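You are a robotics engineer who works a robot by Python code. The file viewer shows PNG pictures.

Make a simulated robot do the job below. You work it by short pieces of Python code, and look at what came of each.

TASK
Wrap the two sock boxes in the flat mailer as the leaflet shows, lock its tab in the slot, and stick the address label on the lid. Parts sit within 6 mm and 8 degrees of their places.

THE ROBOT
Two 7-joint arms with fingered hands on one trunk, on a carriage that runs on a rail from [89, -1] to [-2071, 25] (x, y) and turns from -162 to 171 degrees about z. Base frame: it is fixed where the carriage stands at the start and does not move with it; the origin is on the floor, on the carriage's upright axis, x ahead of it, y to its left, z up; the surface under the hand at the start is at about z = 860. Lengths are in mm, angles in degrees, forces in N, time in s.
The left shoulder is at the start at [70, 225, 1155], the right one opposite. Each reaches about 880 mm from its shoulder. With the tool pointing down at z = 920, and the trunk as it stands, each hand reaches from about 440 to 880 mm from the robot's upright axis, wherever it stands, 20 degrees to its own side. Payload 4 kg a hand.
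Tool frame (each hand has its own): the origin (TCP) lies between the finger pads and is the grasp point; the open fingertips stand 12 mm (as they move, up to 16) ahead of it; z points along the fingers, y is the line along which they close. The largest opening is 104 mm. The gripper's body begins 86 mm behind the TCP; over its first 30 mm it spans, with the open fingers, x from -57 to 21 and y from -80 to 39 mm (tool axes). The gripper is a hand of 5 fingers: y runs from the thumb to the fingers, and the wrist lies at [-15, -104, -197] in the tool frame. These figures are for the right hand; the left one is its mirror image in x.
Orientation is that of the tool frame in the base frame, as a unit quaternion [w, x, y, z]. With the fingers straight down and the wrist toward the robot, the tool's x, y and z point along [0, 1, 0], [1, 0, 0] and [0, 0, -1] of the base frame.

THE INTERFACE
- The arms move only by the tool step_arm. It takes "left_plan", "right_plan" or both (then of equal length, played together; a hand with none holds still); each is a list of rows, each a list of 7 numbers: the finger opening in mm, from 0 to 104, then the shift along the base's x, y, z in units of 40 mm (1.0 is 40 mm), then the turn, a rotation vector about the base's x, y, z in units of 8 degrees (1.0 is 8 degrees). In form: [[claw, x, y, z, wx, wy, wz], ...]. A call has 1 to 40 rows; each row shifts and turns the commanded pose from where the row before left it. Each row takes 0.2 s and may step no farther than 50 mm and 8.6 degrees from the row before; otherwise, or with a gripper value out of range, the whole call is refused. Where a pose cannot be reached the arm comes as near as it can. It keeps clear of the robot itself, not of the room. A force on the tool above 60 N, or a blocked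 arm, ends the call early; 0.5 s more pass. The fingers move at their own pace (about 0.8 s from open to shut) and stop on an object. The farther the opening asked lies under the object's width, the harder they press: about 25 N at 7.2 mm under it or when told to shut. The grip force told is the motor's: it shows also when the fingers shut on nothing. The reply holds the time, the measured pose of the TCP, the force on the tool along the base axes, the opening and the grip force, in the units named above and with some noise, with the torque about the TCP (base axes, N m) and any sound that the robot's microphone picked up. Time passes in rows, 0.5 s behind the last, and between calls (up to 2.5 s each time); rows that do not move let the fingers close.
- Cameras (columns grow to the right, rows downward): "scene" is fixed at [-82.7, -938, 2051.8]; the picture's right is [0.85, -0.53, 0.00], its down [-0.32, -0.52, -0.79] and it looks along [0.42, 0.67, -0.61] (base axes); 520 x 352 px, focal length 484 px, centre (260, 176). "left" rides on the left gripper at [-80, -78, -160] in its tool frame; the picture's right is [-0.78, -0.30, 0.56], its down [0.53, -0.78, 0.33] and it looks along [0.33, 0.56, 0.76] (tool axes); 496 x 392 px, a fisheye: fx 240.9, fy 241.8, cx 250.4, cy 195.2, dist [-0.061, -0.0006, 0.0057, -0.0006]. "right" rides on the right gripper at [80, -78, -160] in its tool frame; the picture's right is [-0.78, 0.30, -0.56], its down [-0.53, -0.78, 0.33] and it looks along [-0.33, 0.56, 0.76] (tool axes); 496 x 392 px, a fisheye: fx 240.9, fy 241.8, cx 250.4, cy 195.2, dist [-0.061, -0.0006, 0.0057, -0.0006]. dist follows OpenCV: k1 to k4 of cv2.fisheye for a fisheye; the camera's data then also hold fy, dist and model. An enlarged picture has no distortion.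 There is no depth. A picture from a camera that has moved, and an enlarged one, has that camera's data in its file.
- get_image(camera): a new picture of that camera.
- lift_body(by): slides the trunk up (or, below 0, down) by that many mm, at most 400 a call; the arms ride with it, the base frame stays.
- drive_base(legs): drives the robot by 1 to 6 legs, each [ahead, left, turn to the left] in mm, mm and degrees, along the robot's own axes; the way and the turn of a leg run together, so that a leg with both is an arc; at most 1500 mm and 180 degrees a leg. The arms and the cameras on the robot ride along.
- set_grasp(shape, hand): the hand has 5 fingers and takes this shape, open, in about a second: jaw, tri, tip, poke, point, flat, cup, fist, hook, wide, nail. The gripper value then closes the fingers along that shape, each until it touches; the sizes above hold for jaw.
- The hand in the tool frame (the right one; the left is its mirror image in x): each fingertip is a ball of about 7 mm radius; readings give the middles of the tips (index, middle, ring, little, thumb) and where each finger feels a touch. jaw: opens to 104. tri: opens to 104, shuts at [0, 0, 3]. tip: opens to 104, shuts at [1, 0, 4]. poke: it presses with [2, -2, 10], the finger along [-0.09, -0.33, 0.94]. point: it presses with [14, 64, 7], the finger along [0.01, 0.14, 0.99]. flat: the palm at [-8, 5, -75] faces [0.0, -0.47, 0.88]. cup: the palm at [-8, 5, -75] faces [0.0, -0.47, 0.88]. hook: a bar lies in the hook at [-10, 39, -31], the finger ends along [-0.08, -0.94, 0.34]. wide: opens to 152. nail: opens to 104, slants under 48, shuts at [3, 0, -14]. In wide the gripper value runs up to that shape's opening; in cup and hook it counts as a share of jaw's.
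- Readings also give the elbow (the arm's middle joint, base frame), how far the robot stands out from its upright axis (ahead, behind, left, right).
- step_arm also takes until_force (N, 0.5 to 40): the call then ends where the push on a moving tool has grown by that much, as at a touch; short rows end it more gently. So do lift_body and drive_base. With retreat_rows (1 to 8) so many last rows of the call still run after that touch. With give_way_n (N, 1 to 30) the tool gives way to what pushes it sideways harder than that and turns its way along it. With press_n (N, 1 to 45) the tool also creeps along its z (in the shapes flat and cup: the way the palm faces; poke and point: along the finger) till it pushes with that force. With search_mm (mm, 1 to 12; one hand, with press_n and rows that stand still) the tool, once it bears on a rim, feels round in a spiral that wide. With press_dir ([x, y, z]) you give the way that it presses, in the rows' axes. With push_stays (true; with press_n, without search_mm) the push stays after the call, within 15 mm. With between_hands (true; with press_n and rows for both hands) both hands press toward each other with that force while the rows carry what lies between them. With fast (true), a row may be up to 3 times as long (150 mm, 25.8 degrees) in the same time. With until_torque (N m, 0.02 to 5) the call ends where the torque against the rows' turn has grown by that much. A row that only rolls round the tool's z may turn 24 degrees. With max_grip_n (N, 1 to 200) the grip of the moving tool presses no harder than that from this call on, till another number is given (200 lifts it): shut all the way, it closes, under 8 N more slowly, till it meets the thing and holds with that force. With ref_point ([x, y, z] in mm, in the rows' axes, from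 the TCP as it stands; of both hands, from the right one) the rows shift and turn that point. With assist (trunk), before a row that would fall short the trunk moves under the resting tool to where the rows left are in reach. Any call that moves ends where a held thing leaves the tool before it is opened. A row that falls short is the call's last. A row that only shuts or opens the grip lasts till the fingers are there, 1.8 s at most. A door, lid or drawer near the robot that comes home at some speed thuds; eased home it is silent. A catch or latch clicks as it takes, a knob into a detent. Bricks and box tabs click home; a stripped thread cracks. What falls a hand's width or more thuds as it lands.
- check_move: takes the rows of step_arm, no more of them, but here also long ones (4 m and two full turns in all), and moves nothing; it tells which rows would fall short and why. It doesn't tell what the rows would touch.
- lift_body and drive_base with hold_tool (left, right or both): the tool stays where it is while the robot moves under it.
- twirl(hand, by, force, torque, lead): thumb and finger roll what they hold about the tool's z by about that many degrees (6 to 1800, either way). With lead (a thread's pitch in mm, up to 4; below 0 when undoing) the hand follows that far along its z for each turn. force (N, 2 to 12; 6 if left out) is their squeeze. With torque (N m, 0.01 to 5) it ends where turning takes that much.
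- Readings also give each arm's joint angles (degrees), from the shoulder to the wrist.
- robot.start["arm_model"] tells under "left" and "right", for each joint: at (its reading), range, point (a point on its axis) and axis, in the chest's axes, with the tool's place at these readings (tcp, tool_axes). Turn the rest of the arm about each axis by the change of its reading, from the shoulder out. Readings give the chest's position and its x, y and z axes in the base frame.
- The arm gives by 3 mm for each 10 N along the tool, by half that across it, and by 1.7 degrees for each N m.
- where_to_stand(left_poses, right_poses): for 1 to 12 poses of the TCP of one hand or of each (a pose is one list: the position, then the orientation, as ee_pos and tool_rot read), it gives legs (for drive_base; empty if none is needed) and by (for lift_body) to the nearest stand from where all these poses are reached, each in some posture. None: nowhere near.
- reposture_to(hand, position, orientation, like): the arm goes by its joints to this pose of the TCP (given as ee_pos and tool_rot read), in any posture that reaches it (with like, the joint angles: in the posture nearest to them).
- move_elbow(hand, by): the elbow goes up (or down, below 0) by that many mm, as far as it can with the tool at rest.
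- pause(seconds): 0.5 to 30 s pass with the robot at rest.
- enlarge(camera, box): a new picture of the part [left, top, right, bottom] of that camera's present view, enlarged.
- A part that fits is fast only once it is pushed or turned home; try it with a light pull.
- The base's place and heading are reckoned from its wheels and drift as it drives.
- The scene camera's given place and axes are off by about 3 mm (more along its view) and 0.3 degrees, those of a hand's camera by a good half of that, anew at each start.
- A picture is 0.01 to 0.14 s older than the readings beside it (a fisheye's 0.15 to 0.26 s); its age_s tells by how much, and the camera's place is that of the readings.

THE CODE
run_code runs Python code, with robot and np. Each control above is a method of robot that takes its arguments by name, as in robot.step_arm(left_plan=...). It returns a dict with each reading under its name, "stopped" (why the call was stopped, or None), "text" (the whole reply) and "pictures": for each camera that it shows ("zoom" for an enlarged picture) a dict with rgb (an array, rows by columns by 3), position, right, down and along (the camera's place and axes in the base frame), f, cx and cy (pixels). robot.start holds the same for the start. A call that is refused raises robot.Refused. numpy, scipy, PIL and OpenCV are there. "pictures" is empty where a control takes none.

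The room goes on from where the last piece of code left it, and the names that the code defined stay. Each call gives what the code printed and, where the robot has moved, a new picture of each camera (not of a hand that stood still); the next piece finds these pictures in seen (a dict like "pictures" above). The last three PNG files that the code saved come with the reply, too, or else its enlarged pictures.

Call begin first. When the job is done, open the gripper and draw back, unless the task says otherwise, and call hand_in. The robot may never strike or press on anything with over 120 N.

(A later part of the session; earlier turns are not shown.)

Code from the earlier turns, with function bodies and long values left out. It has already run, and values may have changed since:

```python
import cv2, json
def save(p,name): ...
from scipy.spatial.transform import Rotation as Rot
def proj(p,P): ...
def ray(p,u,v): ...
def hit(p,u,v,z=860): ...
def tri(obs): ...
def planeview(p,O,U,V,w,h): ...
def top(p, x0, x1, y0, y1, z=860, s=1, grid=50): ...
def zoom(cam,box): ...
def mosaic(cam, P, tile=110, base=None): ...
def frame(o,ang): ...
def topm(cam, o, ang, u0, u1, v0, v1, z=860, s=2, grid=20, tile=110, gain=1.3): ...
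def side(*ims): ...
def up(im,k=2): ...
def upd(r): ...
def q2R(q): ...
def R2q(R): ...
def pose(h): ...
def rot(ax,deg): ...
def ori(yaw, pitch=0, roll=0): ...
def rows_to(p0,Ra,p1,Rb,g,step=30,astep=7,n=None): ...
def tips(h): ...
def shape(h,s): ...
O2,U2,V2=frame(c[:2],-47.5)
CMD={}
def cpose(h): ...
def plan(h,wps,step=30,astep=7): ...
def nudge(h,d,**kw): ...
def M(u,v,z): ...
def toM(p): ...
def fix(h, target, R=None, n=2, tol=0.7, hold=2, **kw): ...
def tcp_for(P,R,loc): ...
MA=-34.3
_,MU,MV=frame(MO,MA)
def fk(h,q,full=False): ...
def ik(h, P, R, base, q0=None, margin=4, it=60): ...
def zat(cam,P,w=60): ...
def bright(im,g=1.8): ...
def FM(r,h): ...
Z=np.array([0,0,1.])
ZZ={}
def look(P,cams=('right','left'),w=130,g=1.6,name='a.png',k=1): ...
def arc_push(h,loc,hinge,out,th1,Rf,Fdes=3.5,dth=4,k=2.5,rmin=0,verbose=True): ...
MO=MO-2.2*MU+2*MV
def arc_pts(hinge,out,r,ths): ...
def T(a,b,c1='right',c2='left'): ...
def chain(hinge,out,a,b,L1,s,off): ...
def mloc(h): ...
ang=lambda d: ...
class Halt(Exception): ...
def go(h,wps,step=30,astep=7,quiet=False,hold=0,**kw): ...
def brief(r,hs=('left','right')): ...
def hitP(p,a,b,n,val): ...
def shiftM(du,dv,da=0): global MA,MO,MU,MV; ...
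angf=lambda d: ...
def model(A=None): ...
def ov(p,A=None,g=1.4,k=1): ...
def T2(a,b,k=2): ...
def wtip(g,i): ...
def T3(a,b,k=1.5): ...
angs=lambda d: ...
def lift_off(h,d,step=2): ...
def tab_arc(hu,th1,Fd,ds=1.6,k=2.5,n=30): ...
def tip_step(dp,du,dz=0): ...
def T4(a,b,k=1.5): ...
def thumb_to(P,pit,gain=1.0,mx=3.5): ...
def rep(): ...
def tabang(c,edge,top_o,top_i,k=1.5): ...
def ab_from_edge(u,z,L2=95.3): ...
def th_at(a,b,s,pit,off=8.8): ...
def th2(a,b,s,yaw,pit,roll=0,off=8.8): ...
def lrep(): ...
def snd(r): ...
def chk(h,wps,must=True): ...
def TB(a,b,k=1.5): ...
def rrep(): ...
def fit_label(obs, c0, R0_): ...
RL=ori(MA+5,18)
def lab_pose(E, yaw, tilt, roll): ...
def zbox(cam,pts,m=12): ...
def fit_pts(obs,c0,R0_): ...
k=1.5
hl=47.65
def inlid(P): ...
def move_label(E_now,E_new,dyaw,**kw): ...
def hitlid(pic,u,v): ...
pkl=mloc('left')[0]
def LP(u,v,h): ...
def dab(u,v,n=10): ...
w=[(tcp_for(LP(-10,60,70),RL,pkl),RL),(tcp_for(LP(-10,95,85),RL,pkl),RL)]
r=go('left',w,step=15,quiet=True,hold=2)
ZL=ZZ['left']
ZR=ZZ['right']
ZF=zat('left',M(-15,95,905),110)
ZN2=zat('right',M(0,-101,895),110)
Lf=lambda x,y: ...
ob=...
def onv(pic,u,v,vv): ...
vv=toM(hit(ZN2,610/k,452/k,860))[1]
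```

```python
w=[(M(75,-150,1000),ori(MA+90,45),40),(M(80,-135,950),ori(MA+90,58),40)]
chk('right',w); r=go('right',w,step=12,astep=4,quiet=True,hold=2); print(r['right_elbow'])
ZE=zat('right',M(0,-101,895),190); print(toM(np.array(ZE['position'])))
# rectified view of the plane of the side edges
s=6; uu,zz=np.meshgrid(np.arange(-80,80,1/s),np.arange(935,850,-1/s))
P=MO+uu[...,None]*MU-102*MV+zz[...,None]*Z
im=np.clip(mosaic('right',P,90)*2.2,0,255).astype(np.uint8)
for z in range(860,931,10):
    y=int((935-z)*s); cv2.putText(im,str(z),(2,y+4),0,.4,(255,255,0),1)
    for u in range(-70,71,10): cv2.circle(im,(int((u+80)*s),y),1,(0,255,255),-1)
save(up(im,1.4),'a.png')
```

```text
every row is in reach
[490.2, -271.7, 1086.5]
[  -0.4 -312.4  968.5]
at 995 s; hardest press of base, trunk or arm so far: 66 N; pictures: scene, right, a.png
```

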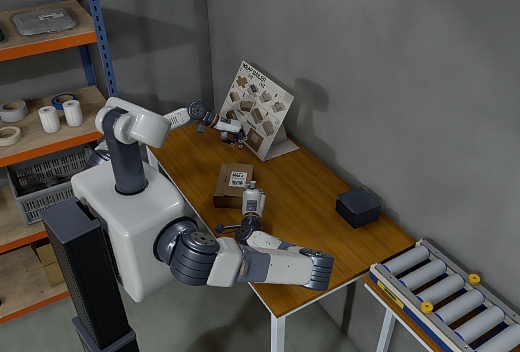

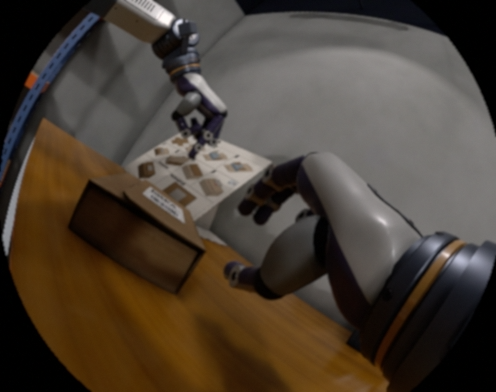

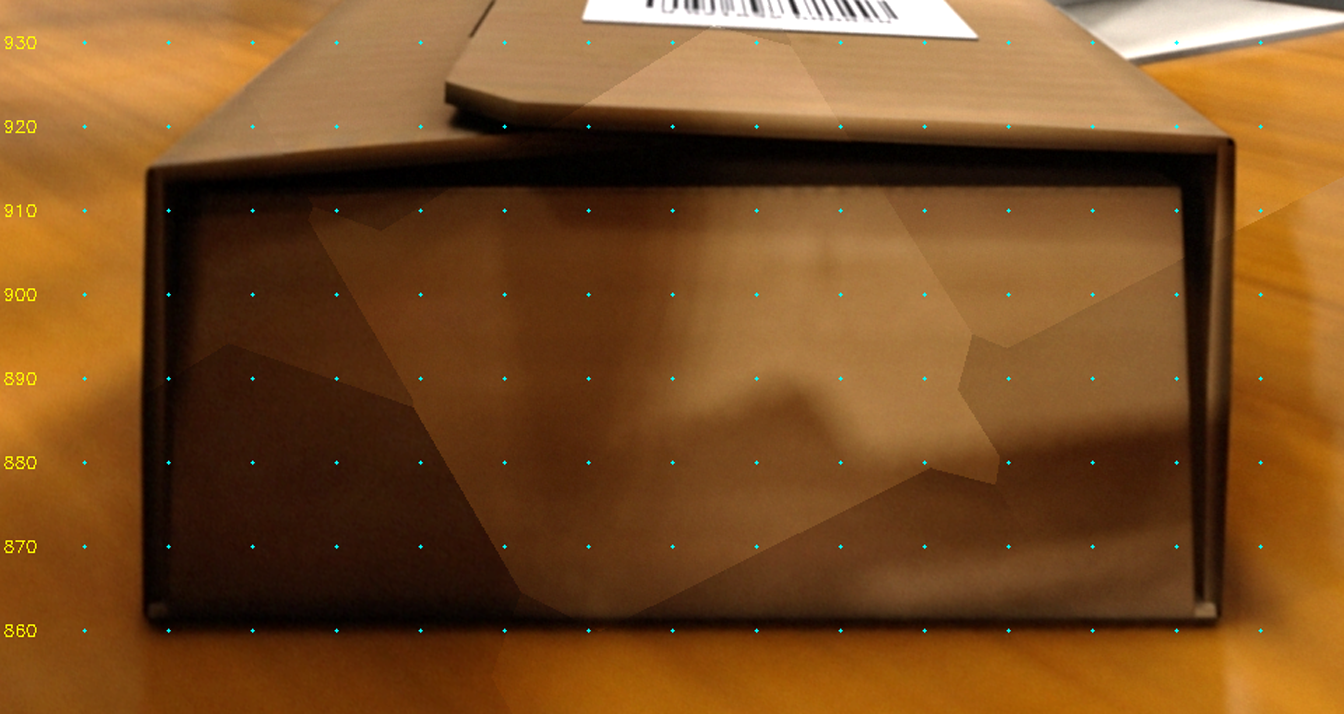

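```python
def endview(name):
    a=zat('right',M(58,-99,888),80); b=zat('right',M(-58,-99,888),80)
    save(up(bright(side(b,a),2.6),1.5),name); return b,a
V1=endview('a.png')
w=[(M(175,-120,955),ori(MA+105,58),40)]
chk('right',w); r=go('right',w,step=12,astep=4,quiet=True,hold=2); print(r['right_elbow'])
V2=endview('b.png'); print(toM(np.array(V2[0]['position'])))
```

```text
every row is in reach
Traceback (most recent call last):
  File "code198", line 6, in <module>
    chk('right',w); r=go('right',w,step=12,astep=4,quiet=True,hold=2); print(r['right_elbow'])
                      ~~^^^^^^^^^^^^^^^^^^^^^^^^^^^^^^^^^^^^^^^^^^^^^
  File "code56", line 15, in go
    if r[h+'_elbow'][2]<965 and r[h+'_elbow'][0]>330: raise Halt('elbow low %s'%r[h+'_elbow'])
                                                      ^^^^^^^^^^^^^^^^^^^^^^^^^^^^^^^^^^^^^^^^
Halt: elbow low [367.4, -264.0, 949.2]
at 998 s; hardest press of base, trunk or arm so far: 66 N; pictures: scene, right, a.png
```

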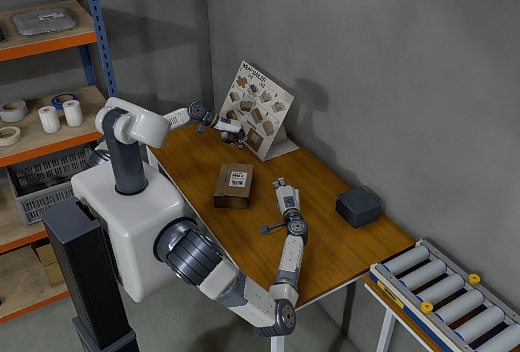

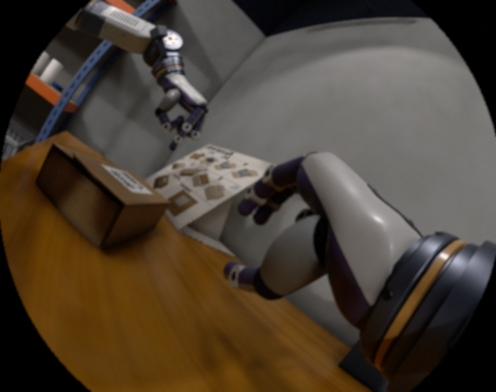

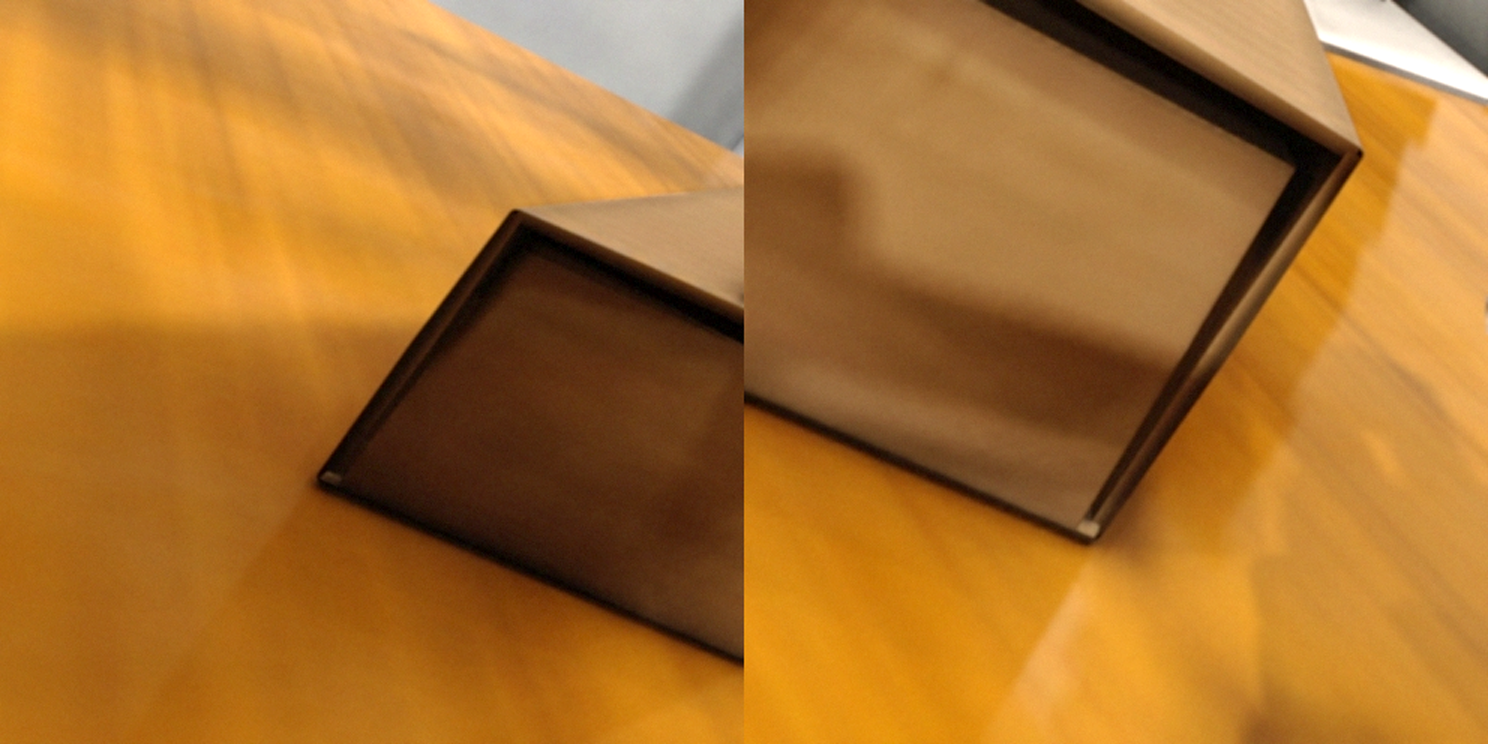

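```python
V2=endview('b.png'); print(toM(np.array(V2[0]['position'])))
r=upd(robot.move_elbow(hand='right',by=130)); CMD.clear(); brief(r,('right',))
```

```text
[ 144.6 -313.4  974.9]
t 1001.0 stopped: None
  right M [ 175.9 -119.7  954.7] F(uvz) [ 0.3 -0.1 -0.1] gap 40.8 gf 0.0 q [ 59.  30. -91.  84.  62.  24.   2.] elb [ 475. -320. 1080.]
at 1001 s; hardest press of base, trunk or arm so far: 66 N; pictures: scene, b.png
```

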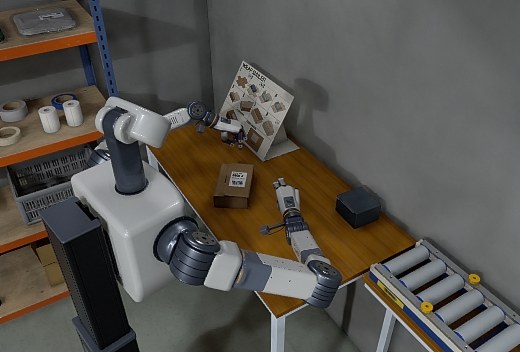

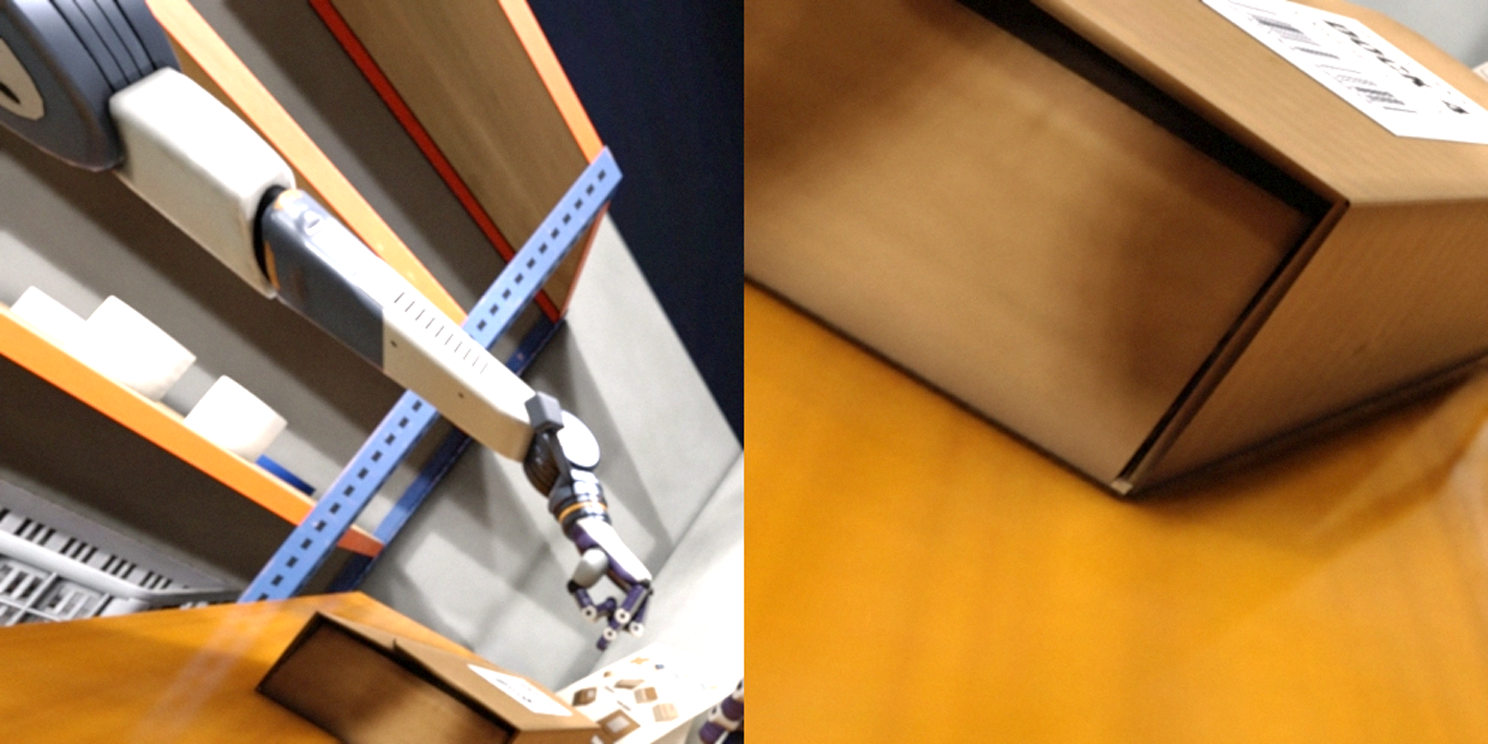

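```python
res_={}
for n,a,b in [('wall top',(1293,168),(1308,221)),('wall bottom',(1084,519),(1116,478)),('back top',(1362,152),(1349,203)),('back bottom',(1096,543),(1127,498))]:
    X,e=tri([(V1[1],*Lf(*a)),(V2[1],*Lf(*b))]); res_[n]=toM(X); print(n,toM(X).round(1),e)
d=res_['wall top']-res_['wall bottom']; d2=res_['back top']-res_['back bottom']
print(np.degrees(np.arctan2(d[1],d[2])),np.degrees(np.arctan2(d2[1],d2[2])))
```

```text
wall top [ 61.8 -96.3 911.8] [np.float64(0.6), np.float64(0.6)]
wall bottom [  62.4 -101.8  863.7] [np.float64(0.5), np.float64(0.5)]
back top [  67.1 -100.5  918.8] [np.float64(0.7), np.float64(0.7)]
back bottom [  65.4 -101.5  861.6] [np.float64(0.7), np.float64(0.7)]
6.508313522452479 1.0735940591229611
at 1001 s; hardest press of base, trunk or arm so far: 66 N; pictures: none, as the robot has not moved
```

```python
p,R=cpose('right')
w=[(p+Z*90,ori(MA+95,45),40),(np.array([620,-60,1100.]),ori(20,20),40)]
chk('right',w); r=go('right',w,step=20,astep=5,quiet=True); print(r['right_elbow'])
p,R=cpose('left')
w=[(p+Z*70,R),(np.array([520,520,1120.]),ori(-10,20))]
chk('left',w); r=go('left',w,step=20,astep=5,quiet=True); print(r['left_elbow'])
shape('left','jaw'); shape('right','jaw')
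go('right',[(None,None,100)],hold=3,quiet=True,max_grip_n=200); go('left',[(None,None,100)],hold=3,quiet=True)
r=upd(robot.pause(seconds=8)); brief(r); snd(r)
a=robot.start['pictures']['scene']['rgb']; b=robot.get_image(camera='scene')['pictures']['scene']['rgb']
save(up(bright(np.hstack([a[40:300,190:470],b[40:300,190:470]]),1.3),2.7),'a.png')
save(up(bright(zat('scene',M(0,0,900),75),1.4),1.6),'b.png')
```

```text
every row is in reach
[401.4, -300.4, 986.5]
every row is in reach
[41.7, 561.3, 1288.1]
t 1020.3 stopped: None
  left M [-156.2   76.9 1119.8] F(uvz) [ 0. -0.  0.] gap 97.3 gf 0.0 q [ 38. 101. -39. 110. 110. -30. -14.] elb [  40.  562. 1287.]
  right M [ 266.7 -331.3 1099.8] F(uvz) [ 0.1 -0.  -0.1] gap 98.5 gf 0.1 q [  34.   22.  -20.  135.   20. -101.   27.] elb [ 402. -297.  986.]
at 1020 s; hardest press of base, trunk or arm so far: 66 N; pictures: scene, right, left, a.png, b.png
```

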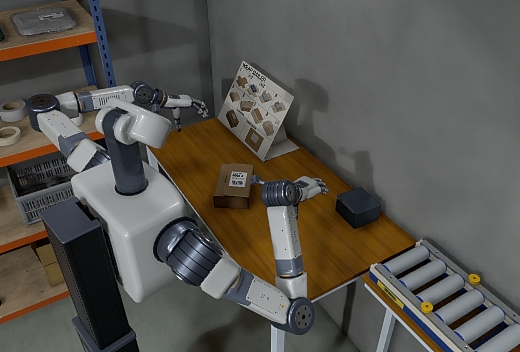

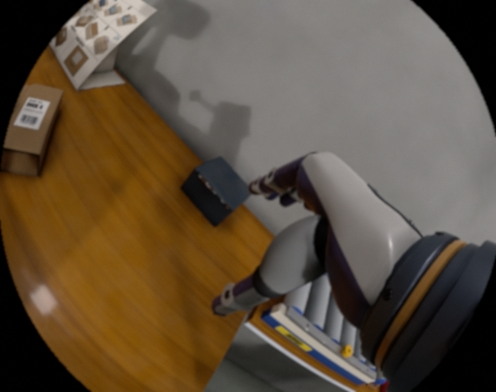

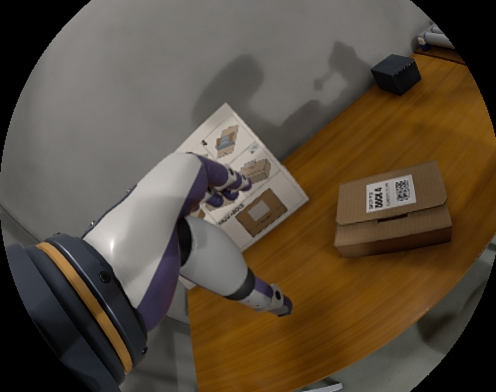

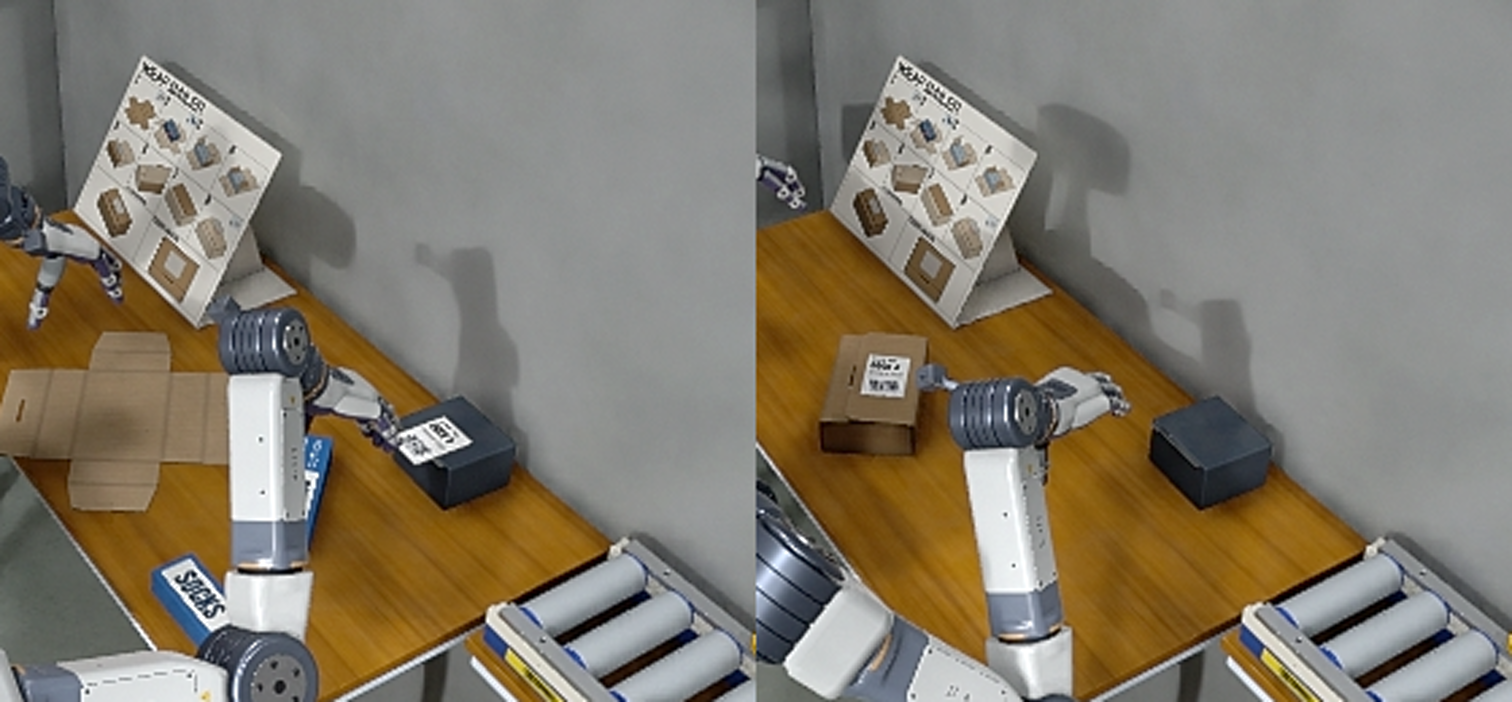

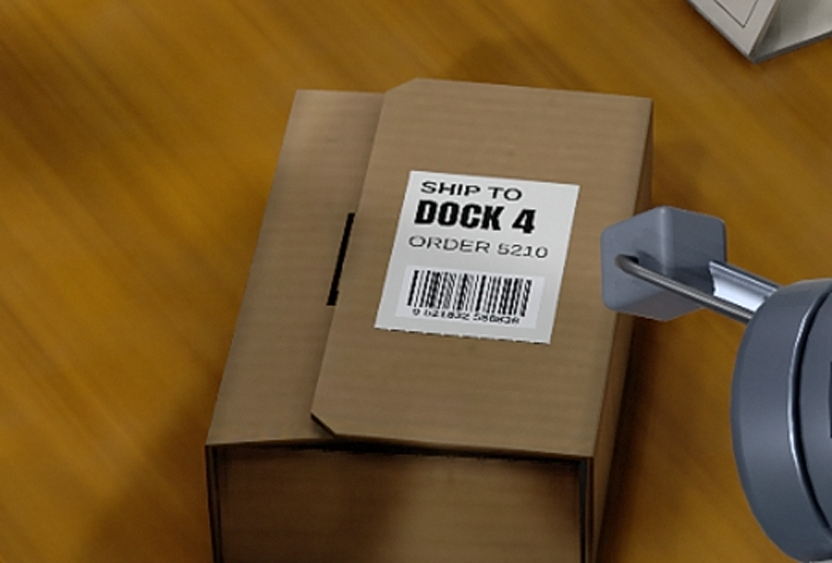

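Request:
hand_in()

```text
Handed in.
```

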